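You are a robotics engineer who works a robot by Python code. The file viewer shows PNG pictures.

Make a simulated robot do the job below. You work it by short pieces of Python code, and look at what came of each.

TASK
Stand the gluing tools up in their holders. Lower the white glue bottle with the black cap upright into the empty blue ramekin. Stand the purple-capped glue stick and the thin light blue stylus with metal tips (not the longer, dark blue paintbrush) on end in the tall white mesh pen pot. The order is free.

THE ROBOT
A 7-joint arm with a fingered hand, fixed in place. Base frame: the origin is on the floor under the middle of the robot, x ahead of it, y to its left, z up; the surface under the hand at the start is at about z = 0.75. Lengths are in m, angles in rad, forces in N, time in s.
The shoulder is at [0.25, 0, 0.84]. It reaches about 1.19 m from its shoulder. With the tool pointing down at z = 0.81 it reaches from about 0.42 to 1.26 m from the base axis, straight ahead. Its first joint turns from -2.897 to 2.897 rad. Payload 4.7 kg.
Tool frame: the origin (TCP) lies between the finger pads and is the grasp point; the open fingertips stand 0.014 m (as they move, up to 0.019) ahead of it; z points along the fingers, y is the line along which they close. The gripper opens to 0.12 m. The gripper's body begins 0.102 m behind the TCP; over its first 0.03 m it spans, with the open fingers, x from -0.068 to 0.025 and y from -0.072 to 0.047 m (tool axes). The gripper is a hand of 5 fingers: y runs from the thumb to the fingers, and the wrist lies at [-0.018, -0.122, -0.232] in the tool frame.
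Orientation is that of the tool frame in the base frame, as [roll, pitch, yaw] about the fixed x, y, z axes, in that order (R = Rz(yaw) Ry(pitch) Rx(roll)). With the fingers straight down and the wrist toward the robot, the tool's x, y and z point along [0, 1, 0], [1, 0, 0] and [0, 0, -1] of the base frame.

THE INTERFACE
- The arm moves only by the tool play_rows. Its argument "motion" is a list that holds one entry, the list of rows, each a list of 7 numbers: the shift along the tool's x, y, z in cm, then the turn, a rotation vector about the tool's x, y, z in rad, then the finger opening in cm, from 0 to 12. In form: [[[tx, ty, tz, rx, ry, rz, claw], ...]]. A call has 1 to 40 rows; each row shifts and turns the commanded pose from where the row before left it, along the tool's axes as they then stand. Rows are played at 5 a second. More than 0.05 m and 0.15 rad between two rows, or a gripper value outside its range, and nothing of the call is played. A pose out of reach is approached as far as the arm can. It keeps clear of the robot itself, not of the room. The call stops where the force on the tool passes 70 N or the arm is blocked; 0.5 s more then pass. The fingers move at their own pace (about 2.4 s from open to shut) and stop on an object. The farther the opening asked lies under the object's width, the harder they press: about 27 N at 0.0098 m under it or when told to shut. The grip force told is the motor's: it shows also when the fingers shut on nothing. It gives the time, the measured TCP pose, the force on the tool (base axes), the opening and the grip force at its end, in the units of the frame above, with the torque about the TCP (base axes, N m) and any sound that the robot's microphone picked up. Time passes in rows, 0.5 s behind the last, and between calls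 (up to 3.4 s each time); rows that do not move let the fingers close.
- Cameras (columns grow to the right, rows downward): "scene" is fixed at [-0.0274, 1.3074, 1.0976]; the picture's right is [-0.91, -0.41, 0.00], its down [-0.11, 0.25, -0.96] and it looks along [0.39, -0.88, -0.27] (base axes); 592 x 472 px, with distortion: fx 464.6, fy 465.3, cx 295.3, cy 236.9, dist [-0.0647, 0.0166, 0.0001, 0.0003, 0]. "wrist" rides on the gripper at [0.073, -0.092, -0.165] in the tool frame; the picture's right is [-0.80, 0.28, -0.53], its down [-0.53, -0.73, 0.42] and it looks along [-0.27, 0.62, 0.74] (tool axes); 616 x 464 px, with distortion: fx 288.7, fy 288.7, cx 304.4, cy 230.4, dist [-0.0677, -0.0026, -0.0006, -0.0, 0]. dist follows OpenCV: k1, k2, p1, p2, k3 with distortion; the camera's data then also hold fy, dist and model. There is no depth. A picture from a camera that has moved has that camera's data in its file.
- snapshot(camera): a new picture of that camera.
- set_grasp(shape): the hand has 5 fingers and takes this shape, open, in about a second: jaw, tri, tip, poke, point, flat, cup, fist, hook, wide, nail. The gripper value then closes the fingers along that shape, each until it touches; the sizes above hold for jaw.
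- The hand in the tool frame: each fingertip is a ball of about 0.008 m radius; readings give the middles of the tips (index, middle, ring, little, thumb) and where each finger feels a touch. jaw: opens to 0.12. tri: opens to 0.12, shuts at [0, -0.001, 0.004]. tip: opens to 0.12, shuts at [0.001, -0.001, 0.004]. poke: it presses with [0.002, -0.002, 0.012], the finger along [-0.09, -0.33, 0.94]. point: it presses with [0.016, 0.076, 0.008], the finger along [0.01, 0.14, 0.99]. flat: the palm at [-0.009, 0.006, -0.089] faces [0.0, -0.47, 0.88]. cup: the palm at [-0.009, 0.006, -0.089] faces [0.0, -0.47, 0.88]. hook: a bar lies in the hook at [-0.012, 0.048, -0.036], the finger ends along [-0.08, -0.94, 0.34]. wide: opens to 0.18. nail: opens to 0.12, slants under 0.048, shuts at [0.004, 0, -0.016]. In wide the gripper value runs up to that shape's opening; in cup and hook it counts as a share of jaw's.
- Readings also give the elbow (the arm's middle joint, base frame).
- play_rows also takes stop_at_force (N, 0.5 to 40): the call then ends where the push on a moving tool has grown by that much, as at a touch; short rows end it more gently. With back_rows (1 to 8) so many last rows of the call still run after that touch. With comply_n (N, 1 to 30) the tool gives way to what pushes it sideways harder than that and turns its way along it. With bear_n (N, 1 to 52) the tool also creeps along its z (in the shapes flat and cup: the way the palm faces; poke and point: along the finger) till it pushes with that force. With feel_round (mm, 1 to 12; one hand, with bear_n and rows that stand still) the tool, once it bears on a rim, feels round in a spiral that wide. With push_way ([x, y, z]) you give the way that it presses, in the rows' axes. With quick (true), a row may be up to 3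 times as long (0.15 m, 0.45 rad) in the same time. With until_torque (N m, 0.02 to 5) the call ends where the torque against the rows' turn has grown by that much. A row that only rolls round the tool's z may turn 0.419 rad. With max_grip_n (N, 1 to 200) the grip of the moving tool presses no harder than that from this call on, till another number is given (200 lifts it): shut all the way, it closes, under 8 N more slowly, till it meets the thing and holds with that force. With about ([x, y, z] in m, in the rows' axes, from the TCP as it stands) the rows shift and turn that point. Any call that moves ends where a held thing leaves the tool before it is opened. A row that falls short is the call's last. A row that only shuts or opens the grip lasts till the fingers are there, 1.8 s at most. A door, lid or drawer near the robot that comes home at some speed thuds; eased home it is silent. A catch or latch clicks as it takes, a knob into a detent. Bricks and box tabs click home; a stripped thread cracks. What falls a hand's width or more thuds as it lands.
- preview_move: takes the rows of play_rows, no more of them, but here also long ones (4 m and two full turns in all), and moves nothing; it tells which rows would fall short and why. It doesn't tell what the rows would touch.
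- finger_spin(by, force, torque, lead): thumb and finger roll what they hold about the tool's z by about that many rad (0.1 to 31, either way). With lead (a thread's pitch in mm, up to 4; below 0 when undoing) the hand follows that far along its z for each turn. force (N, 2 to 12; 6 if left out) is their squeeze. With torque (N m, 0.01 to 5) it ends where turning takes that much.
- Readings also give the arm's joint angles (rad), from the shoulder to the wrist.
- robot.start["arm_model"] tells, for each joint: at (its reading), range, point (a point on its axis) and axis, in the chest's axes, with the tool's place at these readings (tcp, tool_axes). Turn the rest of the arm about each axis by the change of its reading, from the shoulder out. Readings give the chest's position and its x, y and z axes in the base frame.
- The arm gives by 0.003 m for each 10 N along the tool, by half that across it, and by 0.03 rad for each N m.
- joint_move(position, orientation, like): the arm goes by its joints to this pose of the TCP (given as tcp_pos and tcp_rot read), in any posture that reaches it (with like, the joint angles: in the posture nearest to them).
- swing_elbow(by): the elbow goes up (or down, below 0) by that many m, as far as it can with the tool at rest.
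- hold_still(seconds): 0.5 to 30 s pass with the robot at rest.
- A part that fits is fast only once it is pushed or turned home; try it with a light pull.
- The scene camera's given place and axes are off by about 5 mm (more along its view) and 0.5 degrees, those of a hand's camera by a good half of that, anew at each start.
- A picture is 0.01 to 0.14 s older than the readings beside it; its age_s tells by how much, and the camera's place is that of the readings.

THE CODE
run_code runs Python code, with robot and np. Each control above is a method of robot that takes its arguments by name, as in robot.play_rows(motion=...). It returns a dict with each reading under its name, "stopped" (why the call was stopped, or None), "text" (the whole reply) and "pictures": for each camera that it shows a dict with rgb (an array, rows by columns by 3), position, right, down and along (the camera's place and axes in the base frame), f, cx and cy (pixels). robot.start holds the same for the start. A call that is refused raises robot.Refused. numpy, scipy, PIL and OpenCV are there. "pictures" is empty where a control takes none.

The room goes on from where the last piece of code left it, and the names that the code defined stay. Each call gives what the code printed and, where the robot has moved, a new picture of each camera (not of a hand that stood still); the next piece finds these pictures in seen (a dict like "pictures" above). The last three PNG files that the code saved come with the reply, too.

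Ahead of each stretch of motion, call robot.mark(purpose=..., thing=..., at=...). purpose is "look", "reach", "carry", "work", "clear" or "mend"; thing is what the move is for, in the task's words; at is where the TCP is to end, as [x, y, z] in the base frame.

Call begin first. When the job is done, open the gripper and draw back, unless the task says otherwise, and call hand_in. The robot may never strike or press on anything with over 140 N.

Request:
begin()

```text
The code runs in /workdir/runs/start0.
clock: 0.0
tcp_pos: [0.4074, 0.3752, 1.0037]
tcp_rot: [-3.139, 0.001, 1.569]
contact_force: [-0.4, -0.2, 0.2]
torque: [0.03, 0.01, -0.01]
width: 0.1194
grip_force: 0.1
shape: jaw
fingertips: [[0.0073, 0.0685, 0.0036], [-0.0125, 0.0676, 0.0054], [-0.0337, 0.0684, -0.0003], [-0.0514, 0.0676, -0.0213], [0.0002, -0.0687, 0.0027]]
joint angles: [-1.471, -0.356, 0.257, 1.953, -0.674, 1.288, 1.665]
elbow: [0.2447, -0.0668, 1.3124]
chest position: [0.2506, 0.0012, 0.8392]
chest axes: [[1.0, 0.0004, -0.0001], [-0.0004, 1.0, -0.0001], [0.0001, 0.0001, 1.0]]
at 0 s; pictures: scene, wrist
```

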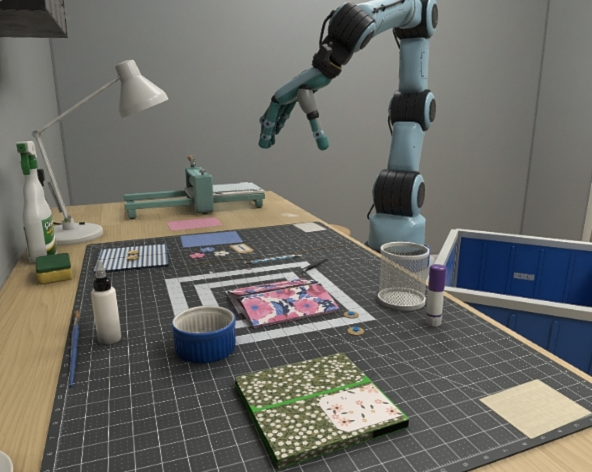

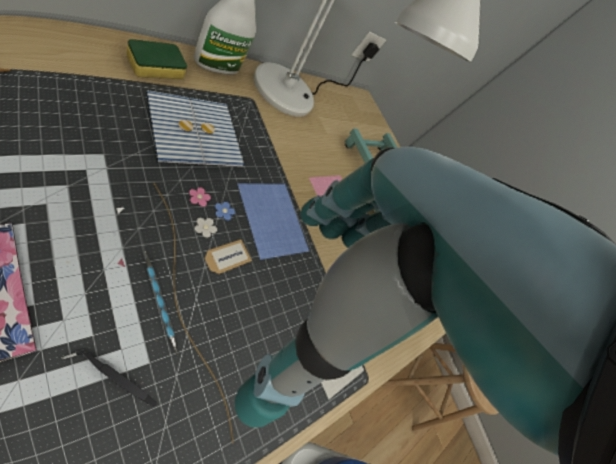

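```python
import numpy as np, cv2, json
from PIL import Image
st=robot.start
print(st.keys())
for k,v in st.items():
    if k not in('pictures',): print(k, v)
for c,p in st['pictures'].items():
    print(c,{k:(v if k!='rgb' else v.shape) for k,v in p.items()})
def big(rgb,name,s=3,box=None):
    im=Image.fromarray(rgb)
    if box: im=im.crop(box)
    im=im.resize((im.width*s,im.height*s),Image.LANCZOS); im.save(name)
big(st['pictures']['scene']['rgb'],'s0.png',3)
big(st['pictures']['wrist']['rgb'],'w0.png',3)
```

```text
dict_keys(['stopped', 'text', 'clock', 'tcp_pos', 'tcp_rot', 'contact_force', 'torque', 'width', 'grip_force', 'shape', 'fingertips', 'joint angles', 'elbow', 'chest position', 'chest axes', 'pictures', 'arm_model'])
stopped None
text clock: 0.0
tcp_pos: [0.4074, 0.3752, 1.0037]
tcp_rot: [-3.139, 0.001, 1.569]
contact_force: [-0.4, -0.2, 0.2]
torque: [0.03, 0.01, -0.01]
width: 0.1194
grip_force: 0.1
shape: jaw
fingertips: [[0.0073, 0.0685, 0.0036], [-0.0125, 0.0676, 0.0054], [-0.0337, 0.0684, -0.0003], [-0.0514, 0.0676, -0.0213], [0.0002, -0.0687, 0.0027]]
joint angles: [-1.471, -0.356, 0.257, 1.953, -0.674, 1.288, 1.665]
elbow: [0.2447, -0.0668, 1.3124]
chest position: [0.2506, 0.0012, 0.8392]
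chest axes: [[1.0, 0.0004, -0.0001], [-0.0004, 1.0, -0.0001], [0.0001, 0.0001, 1.0]]
clock 0.0
tcp_pos [0.4074, 0.3752, 1.0037]
tcp_rot [-3.139, 0.001, 1.569]
contact_force [-0.4, -0.2, 0.2]
torque [0.03, 0.01, -0.01]
width 0.1194
grip_force 0.1
shape jaw
fingertips [[0.0073, 0.0685, 0.0036], [-0.0125, 0.0676, 0.0054], [-0.0337, 0.0684, -0.0003], [-0.0514, 0.0676, -0.0213], [0.0002, -0.0687, 0.0027]]
joint angles [-1.471, -0.356, 0.257, 1.953, -0.674, 1.288, 1.665]
elbow [0.2447, -0.0668, 1.3124]
chest position [0.2506, 0.0012, 0.8392]
chest axes [[1.0, 0.0004, -0.0001], [-0.0004, 1.0, -0.0001], [0.0001, 0.0001, 1.0]]
arm_model {'at': [-1.47166, -0.35692, 0.25709, 1.95233, -0.67335, 1.28753, 1.66574], 'range': [[-2.86234, 2.86234], [-1.46608, 2.05949], [-0.45379, 1.65806], [0.03491, 2.56563], [-2.86234, 2.86234], [-2.00713, 2.00713], [-3.00197, 3.00197]], 'point': [[-0.0001, 0.0, -0.1599], [-0.0001, -0.0001, 0.0001], [-0.0085, -0.0848, 0.2285], [-0.0068, -0.0669, 0.4754], [0.0076, 0.0771, 0.4778], [0.0356, 0.3582, 0.3961], [0.0777, 0.3582, 0.3402]], 'axis': [[0.0001, 0.0001, -1.0], [-0.9951, 0.0991, -0.0001], [-0.9951, 0.0991, -0.0001], [-0.9951, 0.0991, -0.0001], [0.0952, 0.9559, -0.2778], [-0.795, -0.095, -0.5991], [0.6018, 0.0004, -0.7986]], 'slides': [False, False, False, False, False, False, False], 'tcp': [0.158, 0.3761, 0.1638], 'tool_axes': [[-0.0004, 1.0, 0.0002], [1.0, 0.0004, 0.0], [0.0, 0.0002, -1.0]]}
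scene {'position': array([-0.0274,  1.3074,  1.0976]), 'right': array([-0.9122, -0.4097,  0.    ]), 'down': array([-0.1112,  0.2475, -0.9625]), 'along': array([ 0.3943, -0.878 , -0.2714]), 'f': 464.6, 'cx': 295.3, 'cy': 236.9, 'fy': 465.3, 'dist': array([-0.0647,  0.0166,  0.0001,  0.0003,  0.    ]), 'model': 'radial', 'age_s': 0.073, 'rgb': (472, 592, 3)}
wrist {'position': array([0.3174, 0.4507, 1.1689]), 'right': array([ 0.2799, -0.8032,  0.5259]), 'down': array([-0.7327, -0.5326, -0.4236]), 'along': array([ 0.6203, -0.2667, -0.7376]), 'f': 288.7, 'cx': 304.4, 'cy': 230.4, 'fy': 288.7, 'dist': array([-0.0677, -0.0026, -0.0006, -0.    ,  0.    ]), 'model': 'radial', 'age_s': 0.035, 'rgb': (464, 616, 3)}
at 0 s; pictures: s0.png, w0.png
```

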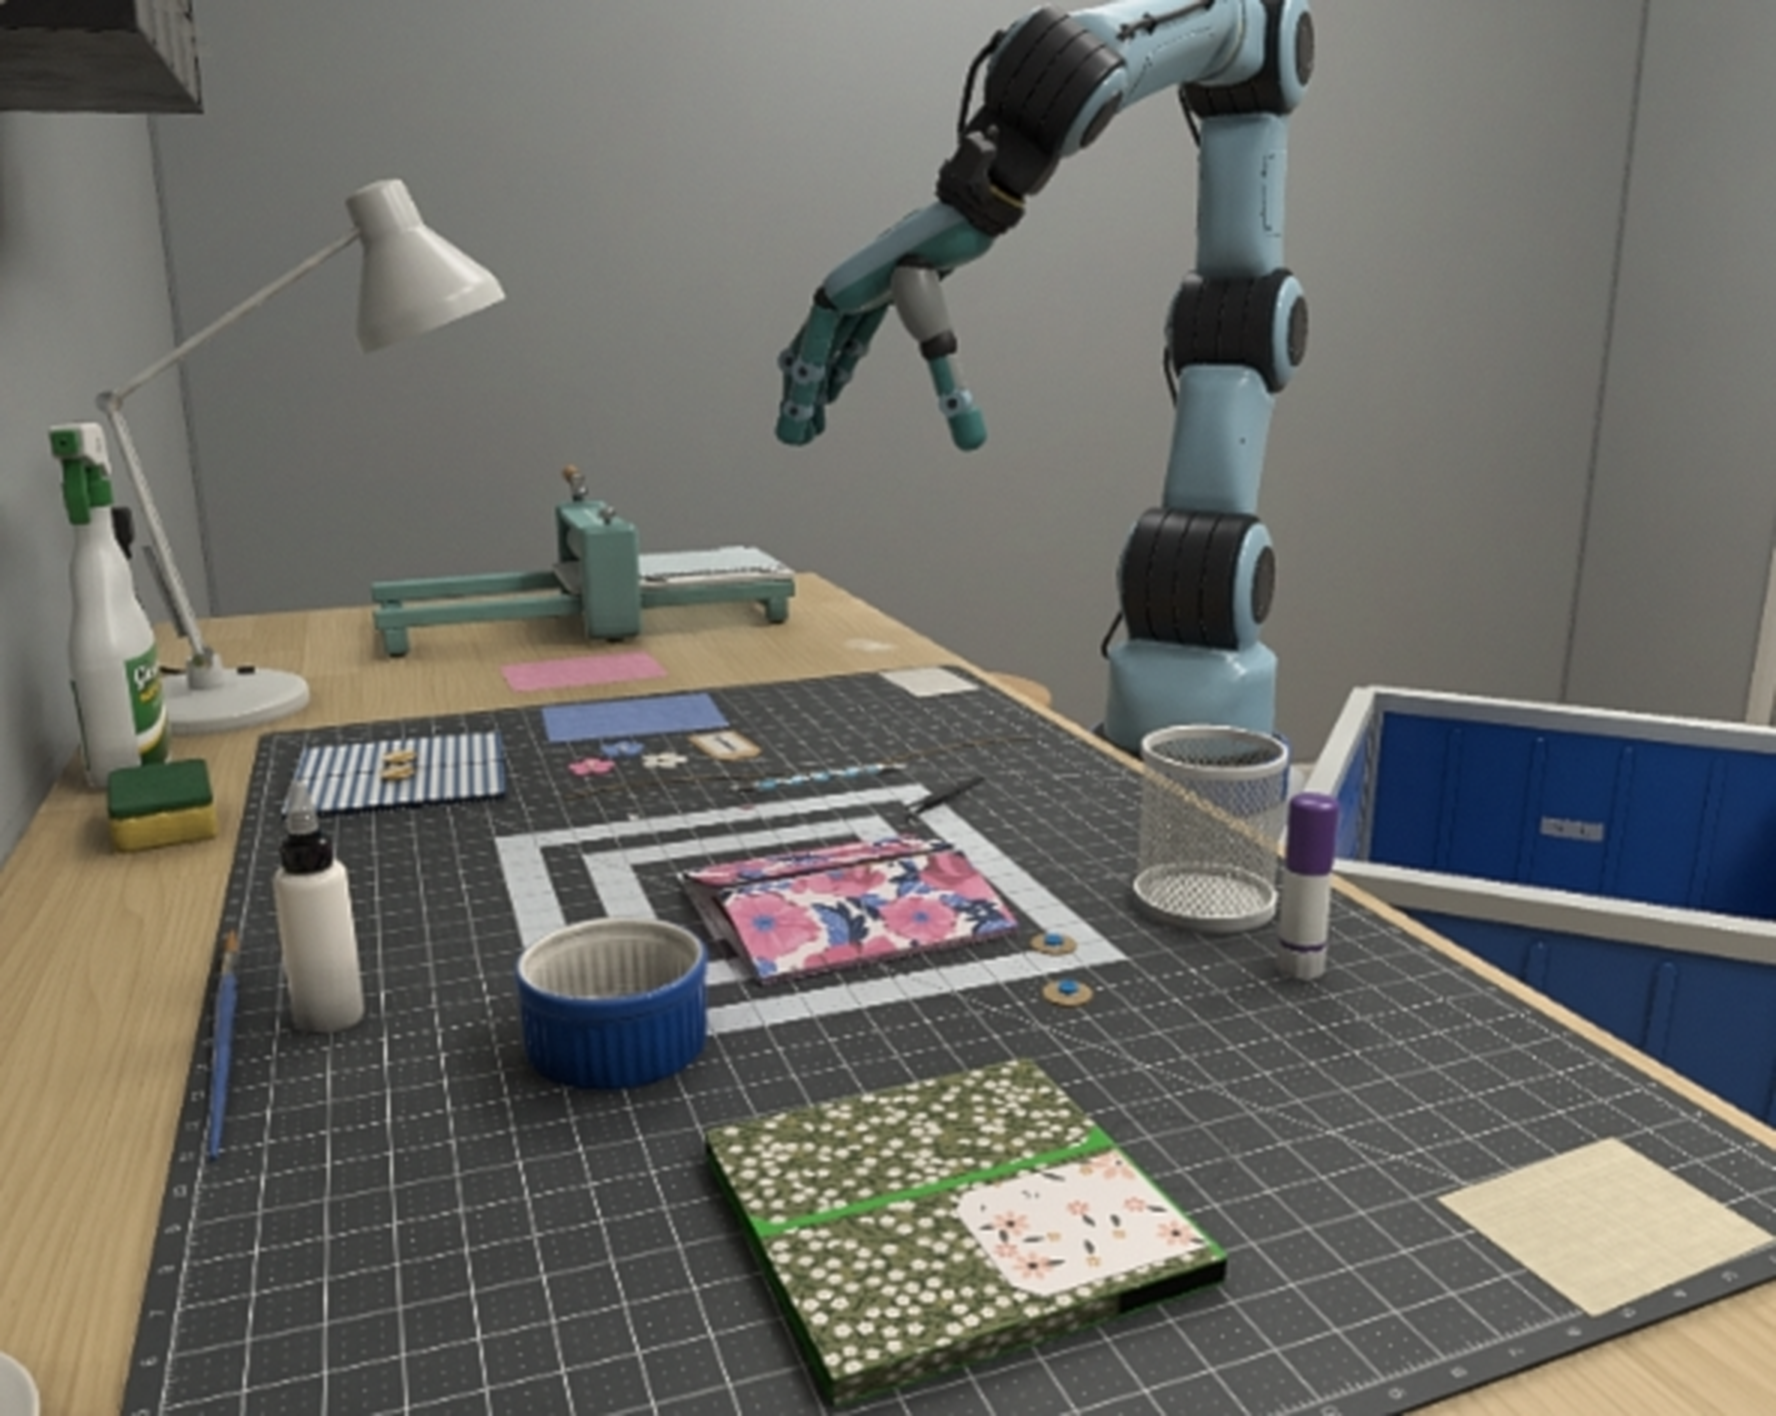

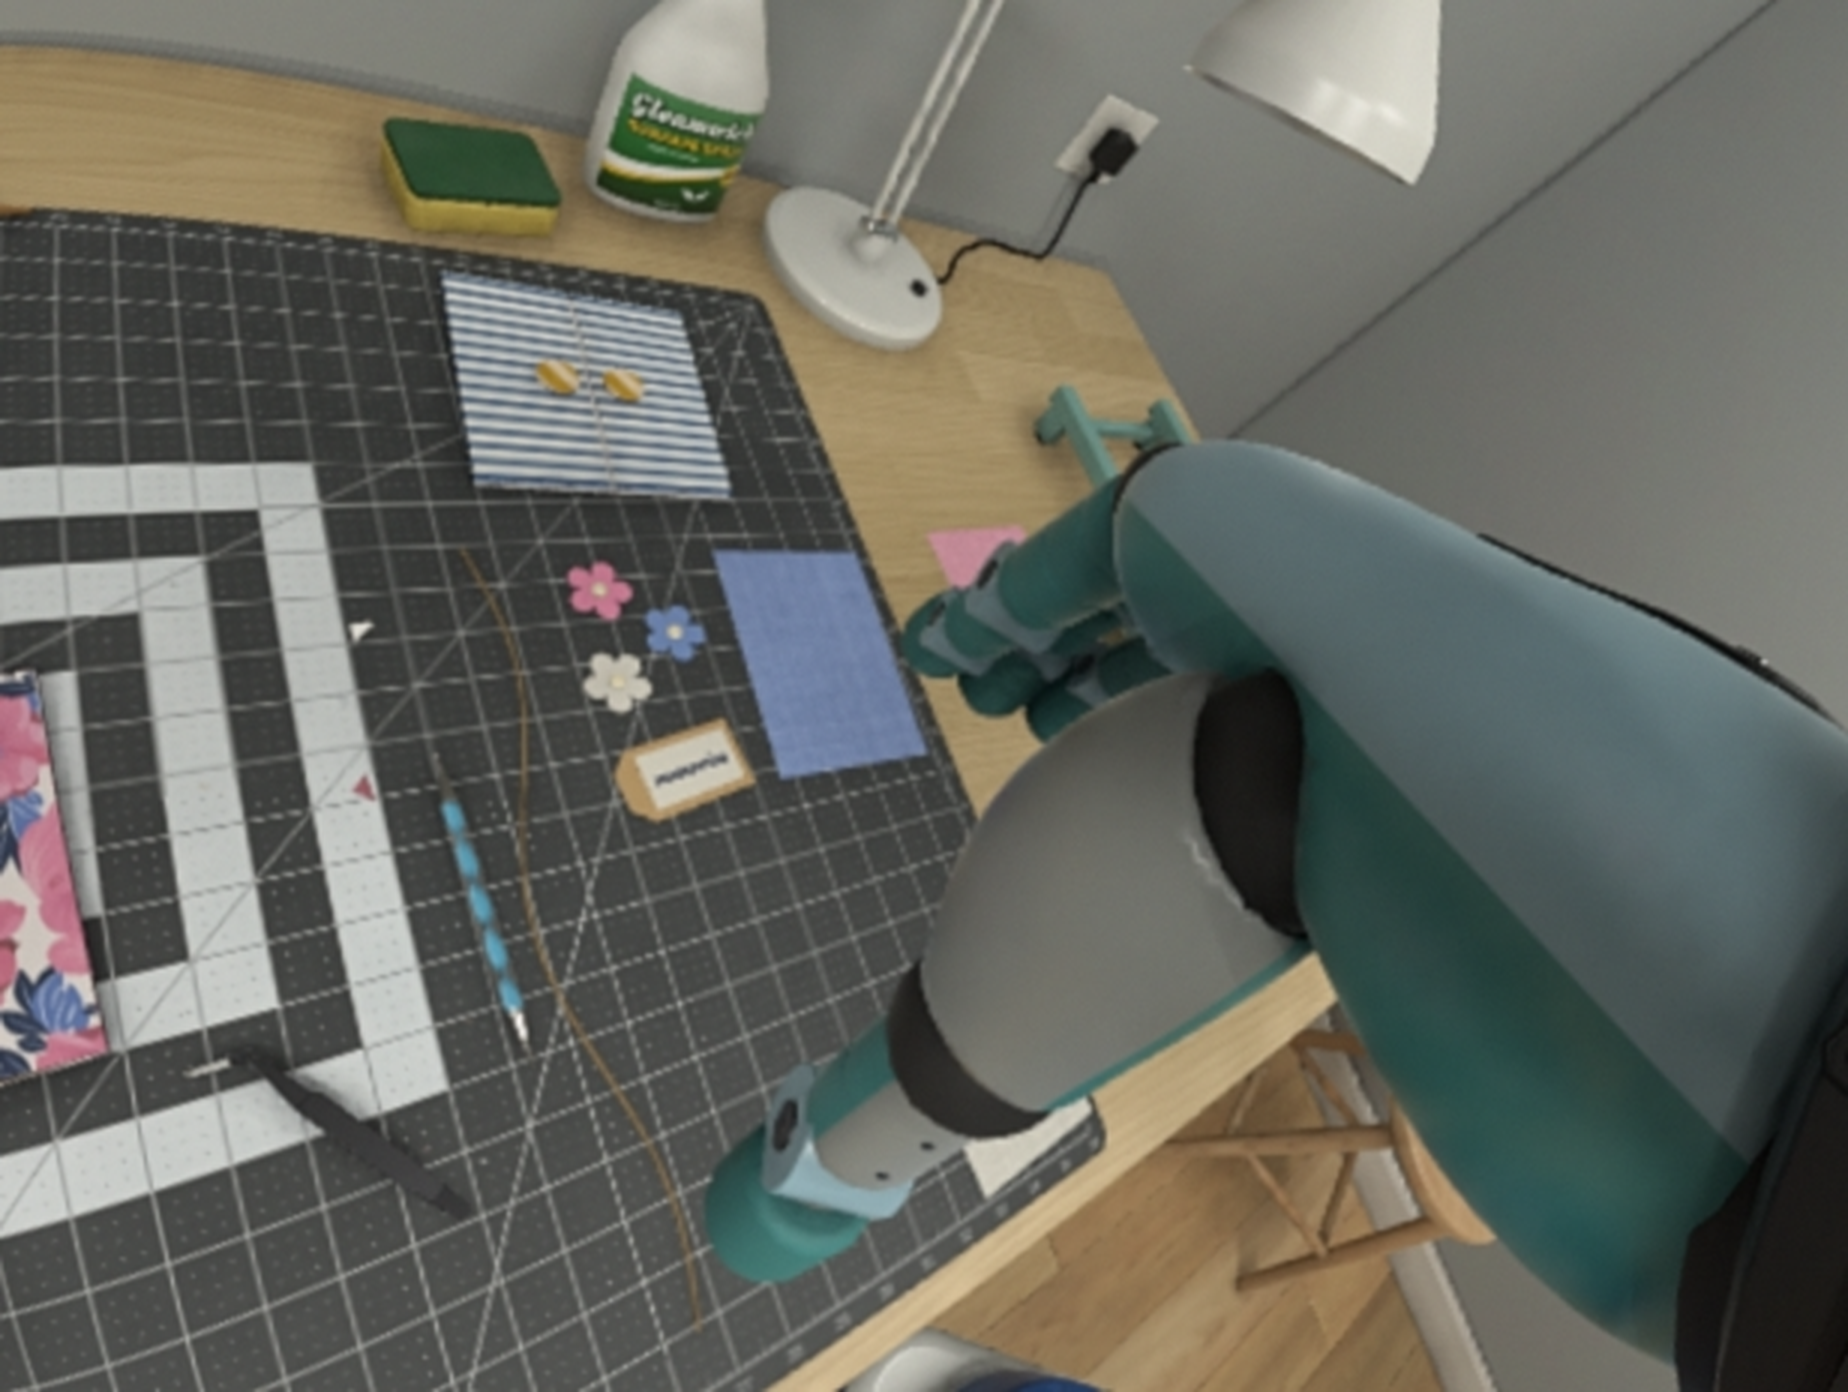

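```python
from scipy.spatial.transform import Rotation as Rot
np.set_printoptions(precision=4,suppress=True,linewidth=150)
def Kof(p): return np.array([[p['f'],0,p['cx']],[0,p['fy'],p['cy']],[0,0,1]])
def Rof(p):
    R=np.array([p['right'],p['down'],p['along']]).T
    u,s,vt=np.linalg.svd(R); return u@vt
def ray(p,uv):
    n=cv2.undistortPoints(np.array(uv,float).reshape(1,1,2),Kof(p),np.array(p['dist']),criteria=(3,100,1e-9)) if False else cv2.undistortPointsIter(np.array(uv,float).reshape(1,1,2),Kof(p),np.array(p['dist']),None,None,(3,100,1e-10))
    d=Rof(p)@np.array([n[0,0,0],n[0,0,1],1]); return np.array(p['position']),d/np.linalg.norm(d)
def onz(p,uv,z):
    o,d=ray(p,uv); return o+d*(z-o[2])/d[2]
def proj(p,X):
    X=np.atleast_2d(np.array(X,float)); Xc=(X-p['position'])@Rof(p)
    return cv2.projectPoints(Xc,np.zeros(3),np.zeros(3),Kof(p),np.array(p['dist']))[0].reshape(-1,2)
def tri(obs):
    A=np.zeros((3,3));b=np.zeros(3);rs=[]
    for p,uv in obs:
        o,d=ray(p,uv);M=np.eye(3)-np.outer(d,d);A+=M;b+=M@o;rs.append((o,M))
    X=np.linalg.solve(A,b); return X,[np.linalg.norm(M@(X-o)) for o,M in rs]
S0=st['pictures']['scene'];W0=st['pictures']['wrist']
def u3(x,y): return ((x+.5)/3-.5,(y+.5)/3-.5)
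pairs={'pinkflower':((591,766),(599,590)),'blueflower':((622,748),(675,632)),'whiteflower':((665,760),(618,682)),
'frame corner':((925,785),(445,1090)),'frame corner2':((497,838),(312,464)),'bluepaper1':((541,708),(853,552)),'bluepaper2':((548,741),(714,551)),'bluepaper3':((729,728),(781,778)),'bluepaper4':((709,694),(927,753))}
for k,(a,b) in pairs.items():
    print(k,tri([(S0,u3(*a)),(W0,u3(*b))]), onz(S0,u3(*a),.752),onz(W0,u3(*b),.752))
def crop(p,box,s,name,grid=10):
    im=Image.fromarray(p['rgb']).crop(box); im=im.resize((im.width*s,im.height*s),Image.BICUBIC)
    a=np.array(im).copy()
    if grid:
        for x in range((box[0]//grid+1)*grid,box[2],grid):
            X=int((x-box[0]+.5)*s); cv2.line(a,(X,0),(X,8),(255,255,0),1); cv2.putText(a,str(x),(X-12,20),0,.4,(255,255,0),1)
        for y in range((box[1]//grid+1)*grid,box[3],grid):
            Y=int((y-box[1]+.5)*s); cv2.line(a,(0,Y),(8,Y),(255,255,0),1); cv2.putText(a,str(y),(10,Y+4),0,.4,(255,255,0),1)
    Image.fromarray(a).save(name); return a
crop(S0,(60,245,250,375),8,'a.png');crop(S0,(355,225,475,340),10,'b.png');crop(W0,(120,235,220,365),10,'c.png')
```

```text
pinkflower (array([0.5853, 0.491 , 0.7755]), [np.float64(0.001986648404757357), np.float64(0.0019866484047575037)]) [0.6262 0.4336 0.752 ] [0.6037 0.4943 0.752 ]
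blueflower (array([0.5876, 0.447 , 0.777 ]), [np.float64(0.0020360724143551924), np.float64(0.0020360724143553767)]) [0.6315 0.3824 0.752 ] [0.6072 0.4475 0.752 ]
whiteflower (array([0.5429, 0.4567, 0.7762]), [np.float64(0.0030669737127625193), np.float64(0.0030669737127627136)]) [0.5805 0.3955 0.752 ] [0.5603 0.4582 0.752 ]
frame corner (array([0.3464, 0.426 , 0.7733]), [np.float64(0.007486481686376339), np.float64(0.007486481686376544)]) [0.3629 0.3667 0.752 ] [0.3553 0.4275 0.752 ]
frame corner2 (array([0.5597, 0.6323, 0.7714]), [np.float64(0.002589439512166884), np.float64(0.0025894395121668894)]) [0.5896 0.5947 0.752 ] [0.5745 0.6428 0.752 ]
bluepaper1 (array([0.7146, 0.3821, 0.7778]), [np.float64(0.0009241629759392841), np.float64(0.0009241629759392389)]) [0.7722 0.309  0.752 ] [0.7421 0.3778 0.752 ]
bluepaper2 (array([0.6522, 0.454 , 0.7759]), [np.float64(0.0007940769324356148), np.float64(0.0007940769324355816)]) [0.701  0.3917 0.752 ] [0.6736 0.4545 0.752 ]
bluepaper3 (array([0.5439, 0.3602, 0.7756]), [np.float64(0.0036628870751312455), np.float64(0.003662887075131436)]) [0.5797 0.2941 0.752 ] [0.5617 0.3559 0.752 ]
bluepaper4 (array([0.6063, 0.2884, 0.7803]), [np.float64(0.0036909255073628356), np.float64(0.0036909255073628963)]) [0.6558 0.2021 0.752 ] [0.6319 0.2772 0.752 ]
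at 0 s; pictures: a.png, b.png, c.png
```

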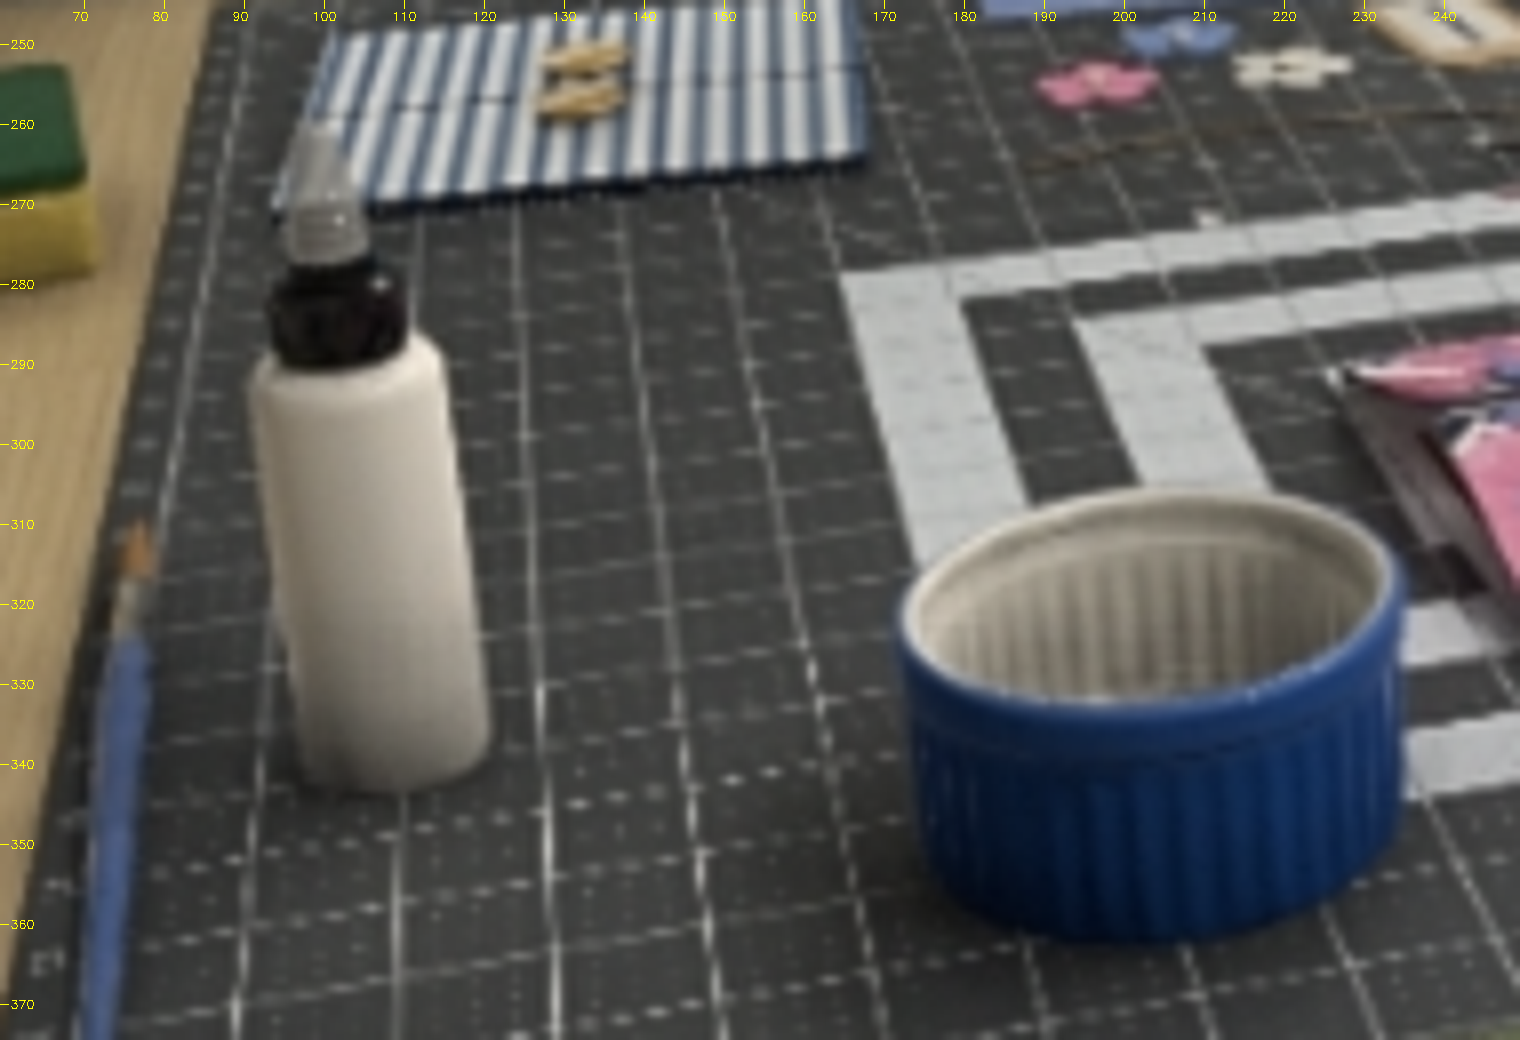

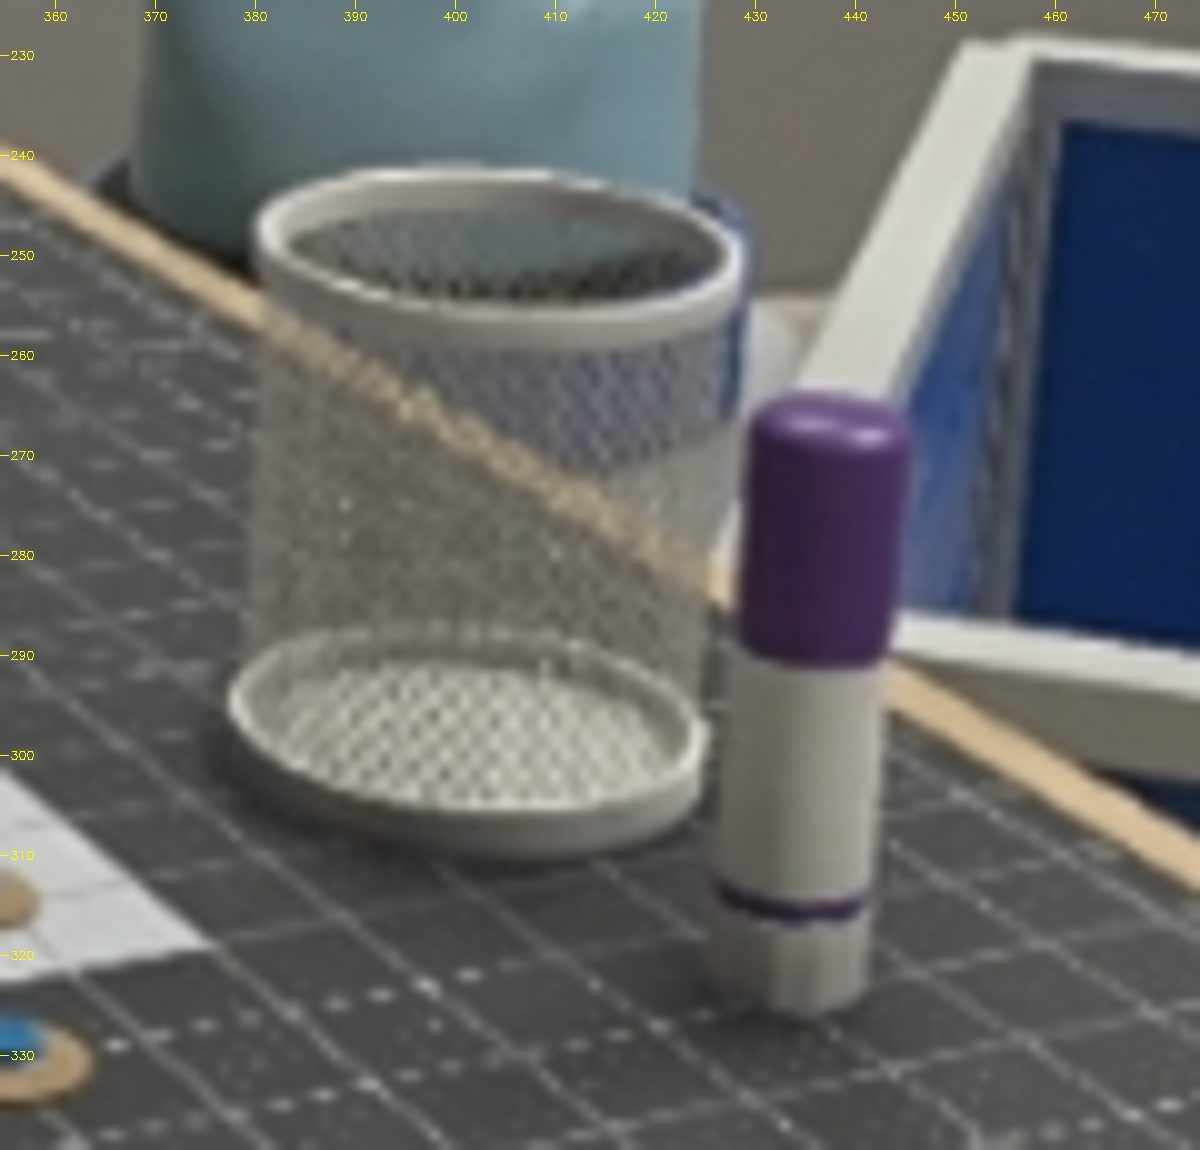

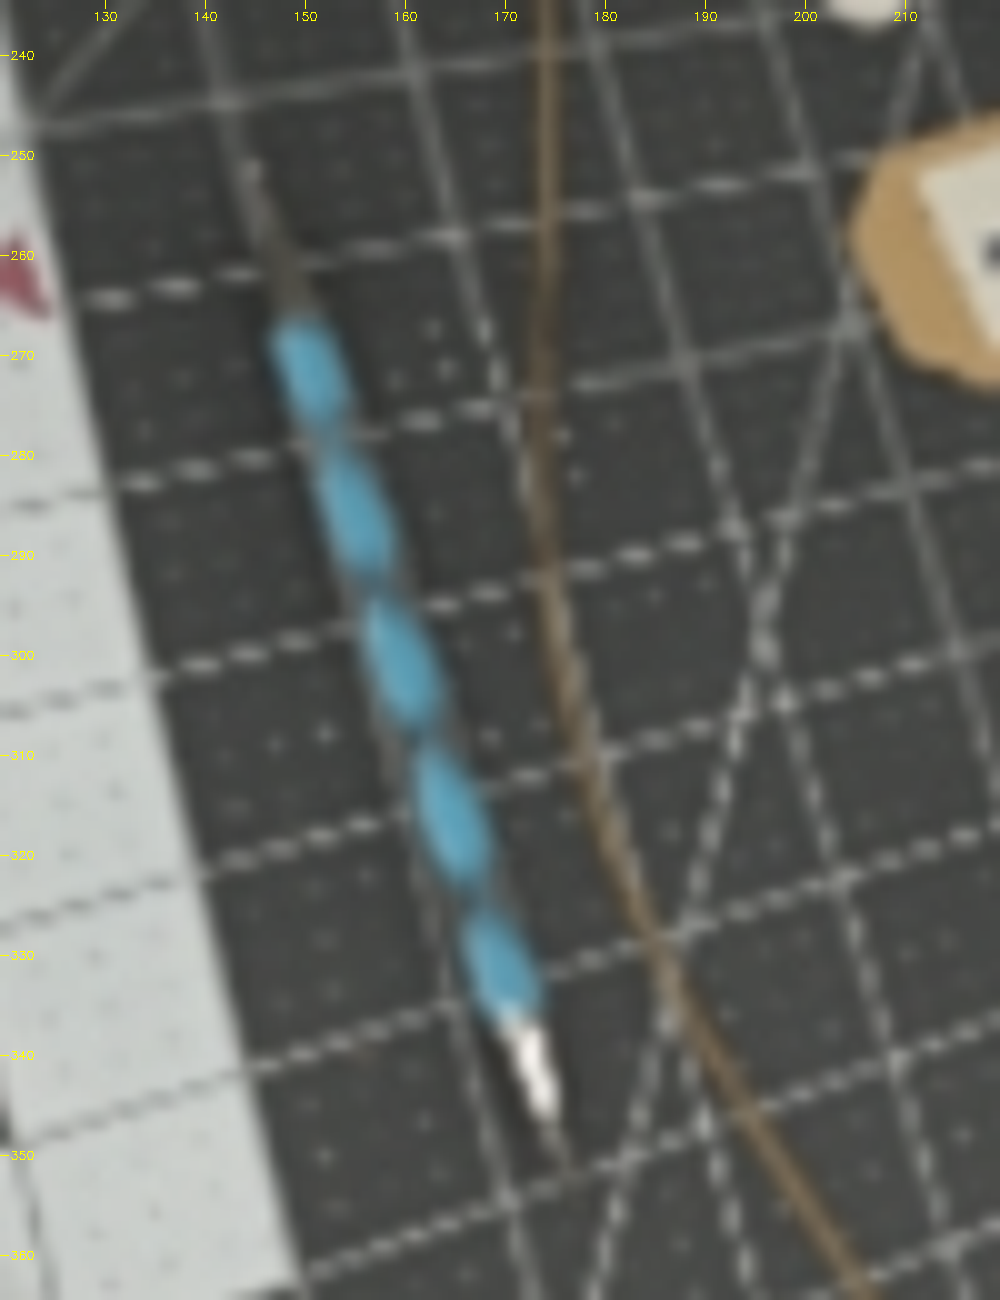

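```python
def rect(p,z,x0,x1,y0,y1,res=0.0008):
    xs=np.arange(x1,x0,-res); ys=np.arange(y1,y0,-res)  # rows: x decreasing ; cols: y decreasing
    X,Y=np.meshgrid(xs,ys,indexing='ij'); P=np.stack([X,Y,np.full_like(X,z)],-1).reshape(-1,3)
    Xc=(P-p['position'])@Rof(p); x=Xc[:,0]/Xc[:,2]; y=Xc[:,1]/Xc[:,2]; r2=x*x+y*y
    k1,k2,p1,p2,k3=p['dist']; f=1+k1*r2+k2*r2**2
    u=(x*f+2*p1*x*y+p2*(r2+2*x*x))*p['f']+p['cx']; v=(y*f+p1*(r2+2*y*y)+2*p2*x*y)*p['fy']+p['cy']
    bad=(Xc[:,2]<=0)|(r2>3); u[bad]=-10
    a=cv2.remap(p['rgb'],u.reshape(X.shape).astype('f4'),v.reshape(X.shape).astype('f4'),cv2.INTER_CUBIC)
    for x in np.arange(np.ceil(x0*20)/20,x1,.05):
        r=int((x1-x)/res); cv2.line(a,(0,r),(10,r),(255,255,0)); cv2.putText(a,'%.2f'%x,(12,r+4),0,.4,(255,255,0),1)
    for y in np.arange(np.ceil(y0*20)/20,y1,.05):
        c=int((y1-y)/res); cv2.line(a,(c,0),(c,10),(255,255,0)); cv2.putText(a,'%.2f'%y,(c-14,22),0,.4,(255,255,0),1)
    return a
Image.fromarray(rect(S0,.772,0.0,.9,.1,1.2)).save('a.png')
Image.fromarray(rect(W0,.772,0.0,.9,.1,1.2)).save('b.png')
```

```text
at 0 s; pictures: a.png, b.png
```

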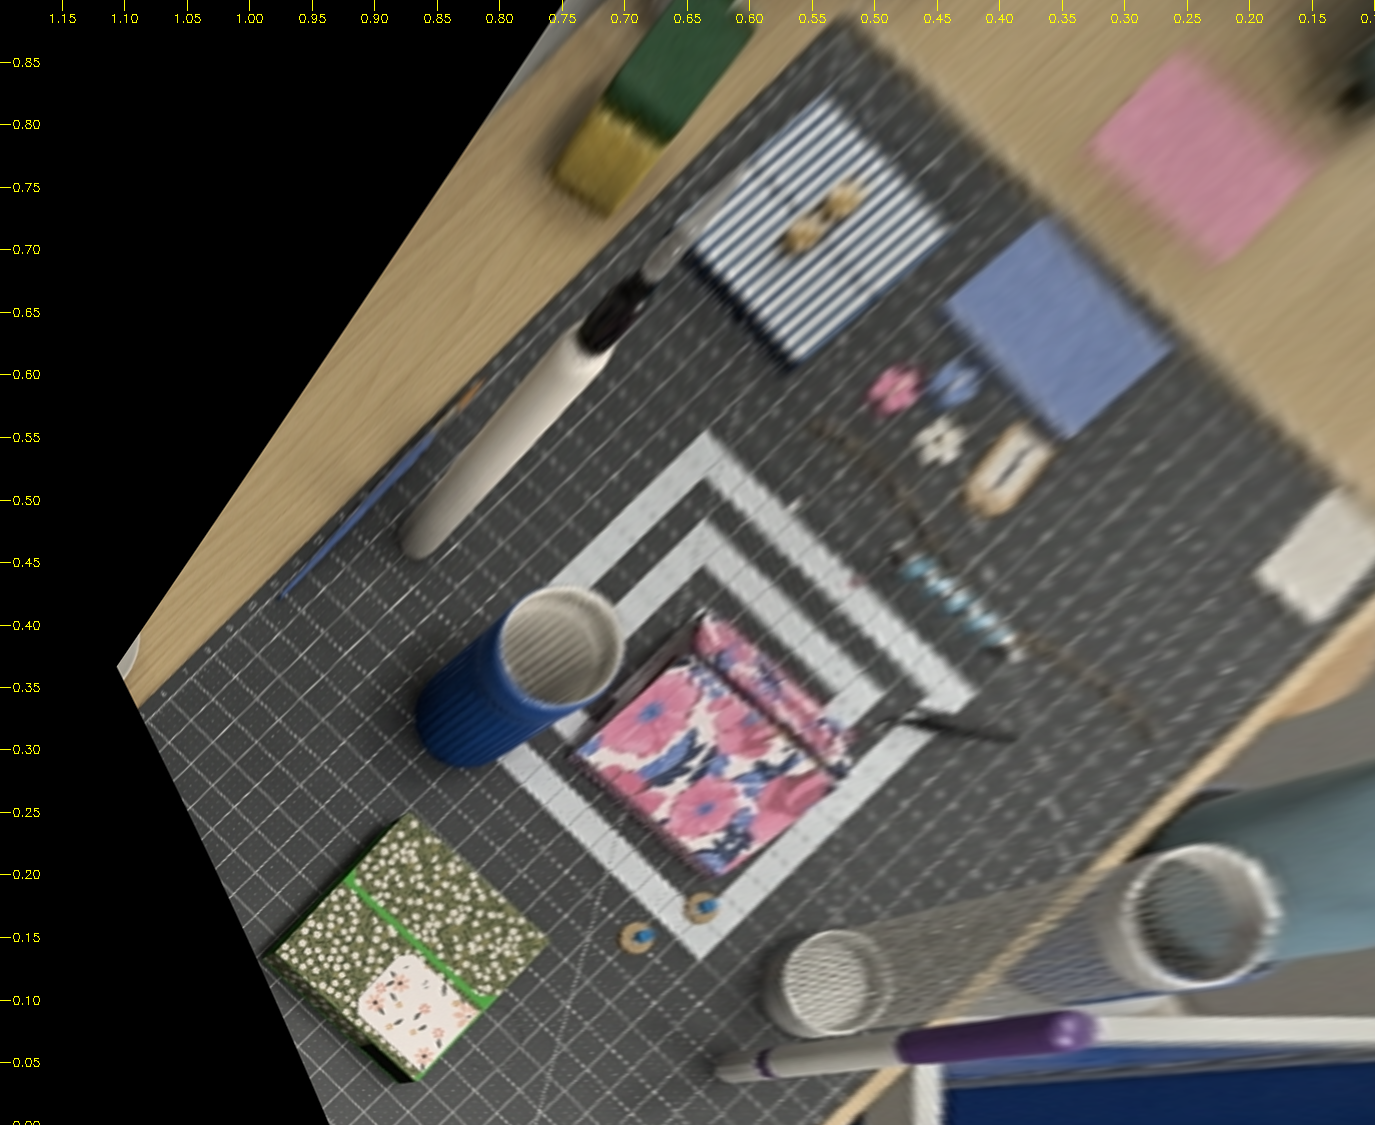

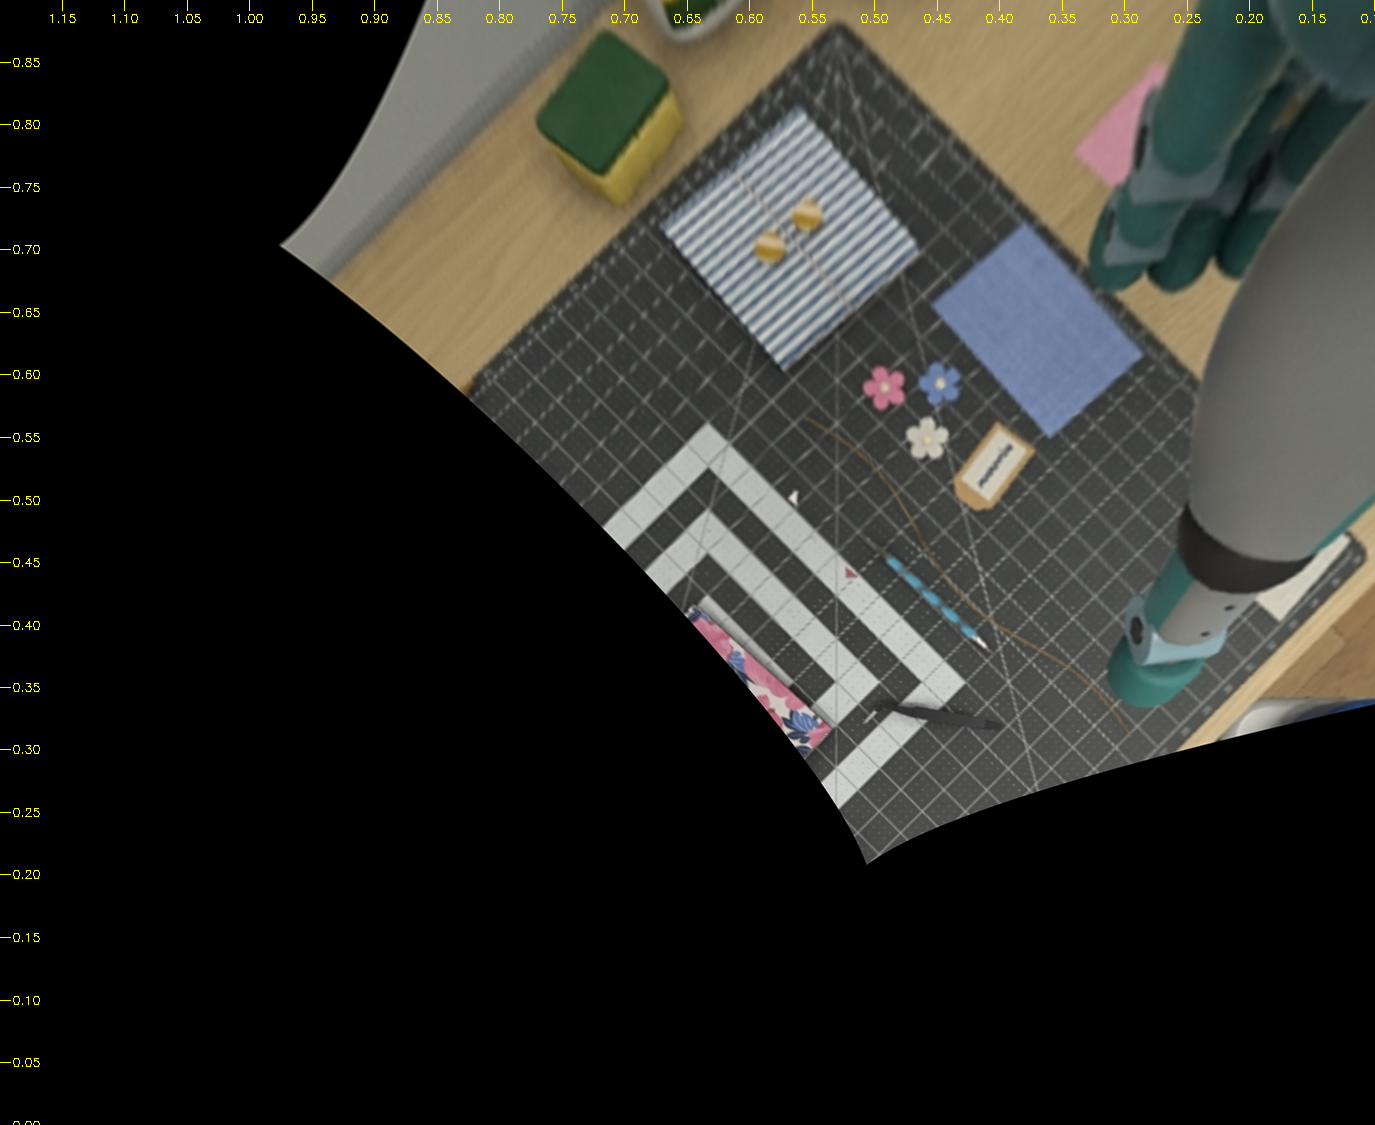

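```python
from scipy import ndimage as ndi, optimize as opt
def ridge(p):
    g=cv2.cvtColor(p['rgb'],cv2.COLOR_RGB2GRAY).astype('f4')
    hsv=cv2.cvtColor(p['rgb'],cv2.COLOR_RGB2HSV)
    med=cv2.medianBlur(g.astype('u1'),9).astype('f4')
    smed=cv2.medianBlur(hsv[...,1],7)
    mask=(med<100)&(med>35)&(smed<35)
    mask=ndi.binary_erosion(mask,iterations=4)
    r=np.clip(ndi.gaussian_filter(g,.6)-med,-5,30)*mask
    return r,mask
def pix2plane(p,uv,z,dr=np.zeros(3),dp=np.zeros(3),n=None):
    if n is None: n=norm(p,uv)
    d=n@(Rot.from_rotvec(dr).as_matrix()@Rof(p)).T; o=p['position']+dp
    return o+d*((z-o[2])/d[:,2])[:,None]
def norm(p,uv):
    n=cv2.undistortPointsIter(np.array(uv,float).reshape(-1,1,2),Kof(p),np.array(p['dist']),None,None,(3,100,1e-10)).reshape(-1,2)
    return np.c_[n,np.ones(len(n))]
def gridpts(p,z,reg):
    r,m=ridge(p); v,u=np.nonzero(m); n=norm(p,np.c_[u,v]); P=pix2plane(p,None,z,n=n)
    d=n@Rof(p).T
    k=reg(P)&(d[:,2]<0); w=r[v,u][k]; return n[k],w-w.mean(),P[k]
def scan(P,w):
    out=[]
    for a0 in (45,135):
        best=[]
        for a in np.arange(a0-5,a0+5,.2):
            t=P[:,0]*np.cos(np.radians(a))+P[:,1]*np.sin(np.radians(a))
            for s in np.arange(.020,.029,.0001):
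                best.append((abs((w*np.exp(2j*np.pi*t/s)).sum())/np.abs(w).sum(),a,s))
        out.append(max(best))
    return out
n,w,P=gridpts(W0,.75,lambda P:(np.hypot(P[:,0]-.47,P[:,1]-.45)<.17))
print(len(w),scan(P[::2],w[::2]))
n,w,P=gridpts(S0,.75,lambda P:(np.hypot(P[:,0]-.3,P[:,1]-.9)<.2))
print(len(w),scan(P[::2],w[::2]))
```

```text
26356 [(np.float64(0.25061718413849365), np.float64(44.80000000000007), np.float64(0.025699999999999966)), (np.float64(0.18905933280613102), np.float64(134.99999999999972), np.float64(0.025699999999999966))]
23023 [(np.float64(0.26779790487092303), np.float64(44.600000000000065), np.float64(0.026299999999999962)), (np.float64(0.30419233438326276), np.float64(135.3999999999997), np.float64(0.02659999999999996))]
at 0 s; pictures: none, as the robot has not moved
```

```python
G=.0254
def camgrid(p,n,w,x0,sig=(0.12,)):
    # x: dr(3), dp(3) ; mat frame fixed: yaw 45deg, origin 0, z=0.755
    e1=np.array([1,1,0])/2**.5; e2=np.array([-1,1,0])/2**.5
    def sc(x,s):
        P=pix2plane(p,None,.755,x[:3]*.01,x[3:]*.005,n)
        a=P@e1/G; b=P@e2/G; a-=np.round(a); b-=np.round(b)
        return -((np.exp(-a*a/2/s/s)+np.exp(-b*b/2/s/s))*w).sum()/np.abs(w).sum()
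    x=np.array(x0,float)
    for s in sig:
        r=opt.minimize(sc,x,args=(s,),method='BFGS'); x=r.x
    return x,r.fun
def initphase(p,n,w,x0):
    e1=np.array([1,1,0])/2**.5; e2=np.array([-1,1,0])/2**.5
    x=np.array(x0,float); P=pix2plane(p,None,.755,x[:3]*.01,x[3:]*.005,n)
    for e in(e1,e2):
        ph=np.angle((w*np.exp(2j*np.pi*(P@e)/G)).sum())/2/np.pi*G; x[3:]-=e*ph/.005
    return x
n,w,P=gridpts(W0,.755,lambda P:(np.hypot(P[:,0]-.47,P[:,1]-.45)<.15))
x=initphase(W0,n,w,np.zeros(6)); x,f=camgrid(W0,n,w,x,(.2,.1)); print(x,f)
n,w,P=gridpts(W0,.755,lambda P:(np.hypot(P[:,0]-.47,P[:,1]-.45)<.35))
xW0,f=camgrid(W0,n,w,x,(.15,.07)); print(xW0,f)
n,w,P=gridpts(S0,.755,lambda P:(np.hypot(P[:,0]-.3,P[:,1]-.93)<.15))
x=initphase(S0,n,w,[0,0,0,0,0,-1.8]); x,f=camgrid(S0,n,w,x,(.2,.1)); print(x,f)
for rad in(.25,.35,.5):
    n,w,P=gridpts(S0,.755,lambda P:(np.hypot(P[:,0]-.25,P[:,1]-.85)<rad))
    x,f=camgrid(S0,n,w,x,(.15,.07)); print(x,f)
xS0=x
def corr(p,x):
    q=dict(p); R=Rot.from_rotvec(x[:3]*.01).as_matrix()@Rof(p); q['right'],q['down'],q['along']=R.T; q['position']=p['position']+x[3:]*.005; return q
Sg=corr(S0,xS0);Wg=corr(W0,xW0)
e1=np.array([1,1,0])/2**.5; e2=np.array([-1,1,0])/2**.5
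for k,(a,b) in pairs.items():
    d=onz(Sg,u3(*a),.755)-onz(Wg,u3(*b),.755); print(k,d@e1/G,d@e2/G)
```

```text
[-0.324  -0.0502  0.1926  0.5631  1.0781  0.0109] -0.3609925787958201
[-0.2743  0.0278  0.2977  0.6159  1.0212  0.0759] -0.39708928947945693
[ 1.3039  0.1115  0.7346 -3.0291 -0.6363 -0.1966] -0.42261935124813266
[ 1.2656  0.0722  0.732  -2.9752 -0.6873 -0.3306] -0.4449730883353969
[ 1.2561  0.0561  0.7413 -2.982  -0.7001 -0.3595] -0.4457143652462907
[ 1.2298  0.0456  0.7356 -2.9805 -0.6849 -0.3907] -0.4436435601962322
pinkflower -1.0406511439256596 -0.1181110118705356
blueflower -1.0503122795807156 -0.1600781098766196
whiteflower -1.066990029772973 -0.0753911401275276
frame corner -1.1020826947312663 0.11850102478191096
frame corner2 -1.052591940794375 0.039499189726077605
bluepaper1 -1.0296000556253257 -0.04457359475096721
bluepaper2 -0.9808223553972006 -0.11590854714635732
bluepaper3 -0.9434723340051357 0.2655343827800515
bluepaper4 -1.0764255160202851 0.09295535086787289
at 0 s; pictures: none, as the robot has not moved
```

```python
ZT=.755
xS=xS0.copy(); xS[3:]+=e1*G/.005; Sg=corr(S0,xS)
def glob(p,yaw=-.004,sh=np.array([-.004,-.007,0]),c=np.array([.3,.45,0])):
    q=dict(p);Rz=Rot.from_rotvec([0,0,yaw]).as_matrix()
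    for k in('right','down','along'): q[k]=Rz@p[k]
    q['position']=c+Rz@(p['position']-c)+sh; return q
Sc=glob(Sg);Wc=glob(Wg)
print(Sc['position']-S0['position'],Wc['position']-W0['position'])
def fixS(p):
    q=dict(Sc); q['rgb']=p['rgb']; return q
def cp(pts,o,s): return np.array(pts,float)/s+np.array(o)-.5
def circ(c,r,z,n=180):
    t=np.linspace(0,2*np.pi,n); return np.c_[c[0]+r*np.cos(t),c[1]+r*np.sin(t),np.full(n,z)]
def dcirc(p,uv,c,r,z):
    C=proj(p,circ(c,r,z,720)); 
    return np.array([np.min(np.linalg.norm(C-q,axis=1))*np.sign(np.linalg.norm(onz(p,q,z)[:2]-c)-r) for q in uv])
def dside(p,uv,c,r):
    out=[]
    for q in uv:
        o,d=ray(p,q); nn=np.array([-d[1],d[0]]);nn/=np.linalg.norm(nn); out.append((abs((c-o[:2])@nn)-r)/np.linalg.norm(c-o[:2])*p['f'])
    return np.array(out)
A=lambda pts:cp(pts,(60,245),8); B=lambda pts:cp(pts,(355,225),10)
# bottle
r=opt.least_squares(lambda x:np.r_[dcirc(Sc,A([(395,795),(330,785),(460,778)]),x[:2],x[2]-.001,ZT+.001),dside(Sc,A([(292,700),(488,715),(252,410),(447,385),(272,560),(467,550)]),x[:2],x[2])],[.48,.85,.018],diff_step=1e-3);print('bottle',r.x,r.fun);BOT=r.x
def zat(p,uv,c,roff=0):
    o,d=ray(p,uv);t=((c-o[:2])@d[:2])/(d[:2]@d[:2]); t-=roff/np.linalg.norm(d[:2]); return o[2]+t*d[2]
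for nm,q,ro in(('tip',(315,120),0),('captop',(335,265),.008),('capbot',(340,368),.012),('shoulder',(345,400),.017)): print(nm,zat(Sc,A([q])[0],BOT[:2],ro)-ZT)
print('cap r',dside(Sc,A([(268,320),(407,305)]),BOT[:2],0)*np.linalg.norm(BOT[:2]-Sc['position'][:2])/Sc['f'])
# ramekin
r=opt.least_squares(lambda x:np.r_[dcirc(Sc,A([(1150,942),(1000,915),(1300,905),(1370,860),(940,870)]),x[:2],x[2],ZT+.001),dcirc(Sc,A([(903,615),(1400,585),(1180,487),(1000,527),(1320,505),(1120,712),(980,690),(1300,678)]),x[:2],x[3],x[4])],[.33,.82,.04,.043,.8],diff_step=1e-3);print('ramekin',r.x,r.fun);RAM=r.x
r=opt.least_squares(lambda x:np.r_[dcirc(Sc,B([(520,858),(400,845),(300,805),(650,828)]),x[:2],x[2],ZT),dside(Sc,B([(229,705),(709,745),(256,240),(745,262)]),x[:2],x[2]),dcirc(Sc,B([(258,230),(745,255),(480,163),(350,180),(640,188),(520,318),(380,298),(660,308)]),x[:2],x[2],x[3])],[.11,.53,.04,.86],diff_step=1e-3);print('pot',r.x,r.fun);POT=r.x
r=opt.least_squares(lambda x:np.r_[dcirc(Sc,B([(795,1020),(740,1008),(850,1003)]),x[:2],x[2],ZT),dside(Sc,B([(712,900),(874,900),(750,440),(912,450),(738,640),(893,650)]),x[:2],x[2])],[.04,.61,.012],diff_step=1e-3);print('stick',r.x,r.fun);STK=r.x
for nm,q,ro in(('top',(830,418),0),('capbot',(815,670),.012),('ring',(792,912),.012)): print(nm,zat(Sc,B([q])[0],STK[:2],ro)-ZT)
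C=lambda pts:cp(pts,(120,235),10)
for q in [(252,165),(295,315),(515,1015),(570,1175)]: print('stylus',onz(Wc,C([q])[0],ZT+.004))
for q in [(360,665),(440,650)]: print('w',onz(Wc,C([q])[0],ZT+.004))
for q in [(545,200),(540,450),(560,650),(600,820),(670,990),(750,1130)]: print('string',onz(Wc,C([q])[0],ZT+.001))
Image.fromarray(rect(Sc,ZT,-0.15,.9,.1,1.2)).save('a.png')
Image.fromarray(rect(Wc,ZT+.003,0.28,.58,.3,.6,.0003)).save('b.png')
```

```text
[ 0.0025  0.0088 -0.002 ] [-0.0009 -0.002   0.0004]
bottle [0.4673 0.8864 0.0163] [-1.9717  2.332  -0.2043 -0.0762 -0.0083 -0.3748  0.2199 -0.1609  0.0694]
tip 0.13458891157745245
captop 0.11086942615126827
capbot 0.09363488476057868
shoulder 0.08965196723194258
cap r [0.0111 0.0117]
ramekin [0.3404 0.8277 0.0415 0.0435 0.8005] [ 0.368  -0.2654 -0.1037 -0.1948  0.2194 -0.0187 -0.0622  0.2864 -0.1633  0.0918  0.1991 -0.3202  0.3439]
pot [0.1183 0.5483 0.0414 0.8511] [ 0.4671  0.2446 -0.5578 -0.3301  0.3042  0.2746 -0.0532 -0.1337 -0.163  -0.1573  0.5766 -0.4025  0.2866  0.2733  0.0909  0.1204]
stick [0.0523 0.6175 0.012 ] [ 0.1851  0.1162 -0.4141  0.0521  0.4393  0.1877 -0.0979 -0.3022 -0.0921]
top 0.09585858447390005
capbot 0.059064652169102394
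ring 0.018201806977519608
stylus [0.4735 0.5047 0.759 ]
stylus [0.4583 0.4885 0.759 ]
stylus [0.3924 0.4168 0.759 ]
stylus [0.3783 0.401  0.759 ]
w [0.422  0.4563 0.759 ]
w [0.4284 0.4488 0.759 ]
string [0.4914 0.4704 0.756 ]
string [0.4593 0.4519 0.756 ]
string [0.4366 0.4355 0.756 ]
string [0.4193 0.4195 0.756 ]
string [0.4041 0.4006 0.756 ]
string [0.3929 0.3828 0.756 ]
at 0 s; pictures: a.png, b.png
```

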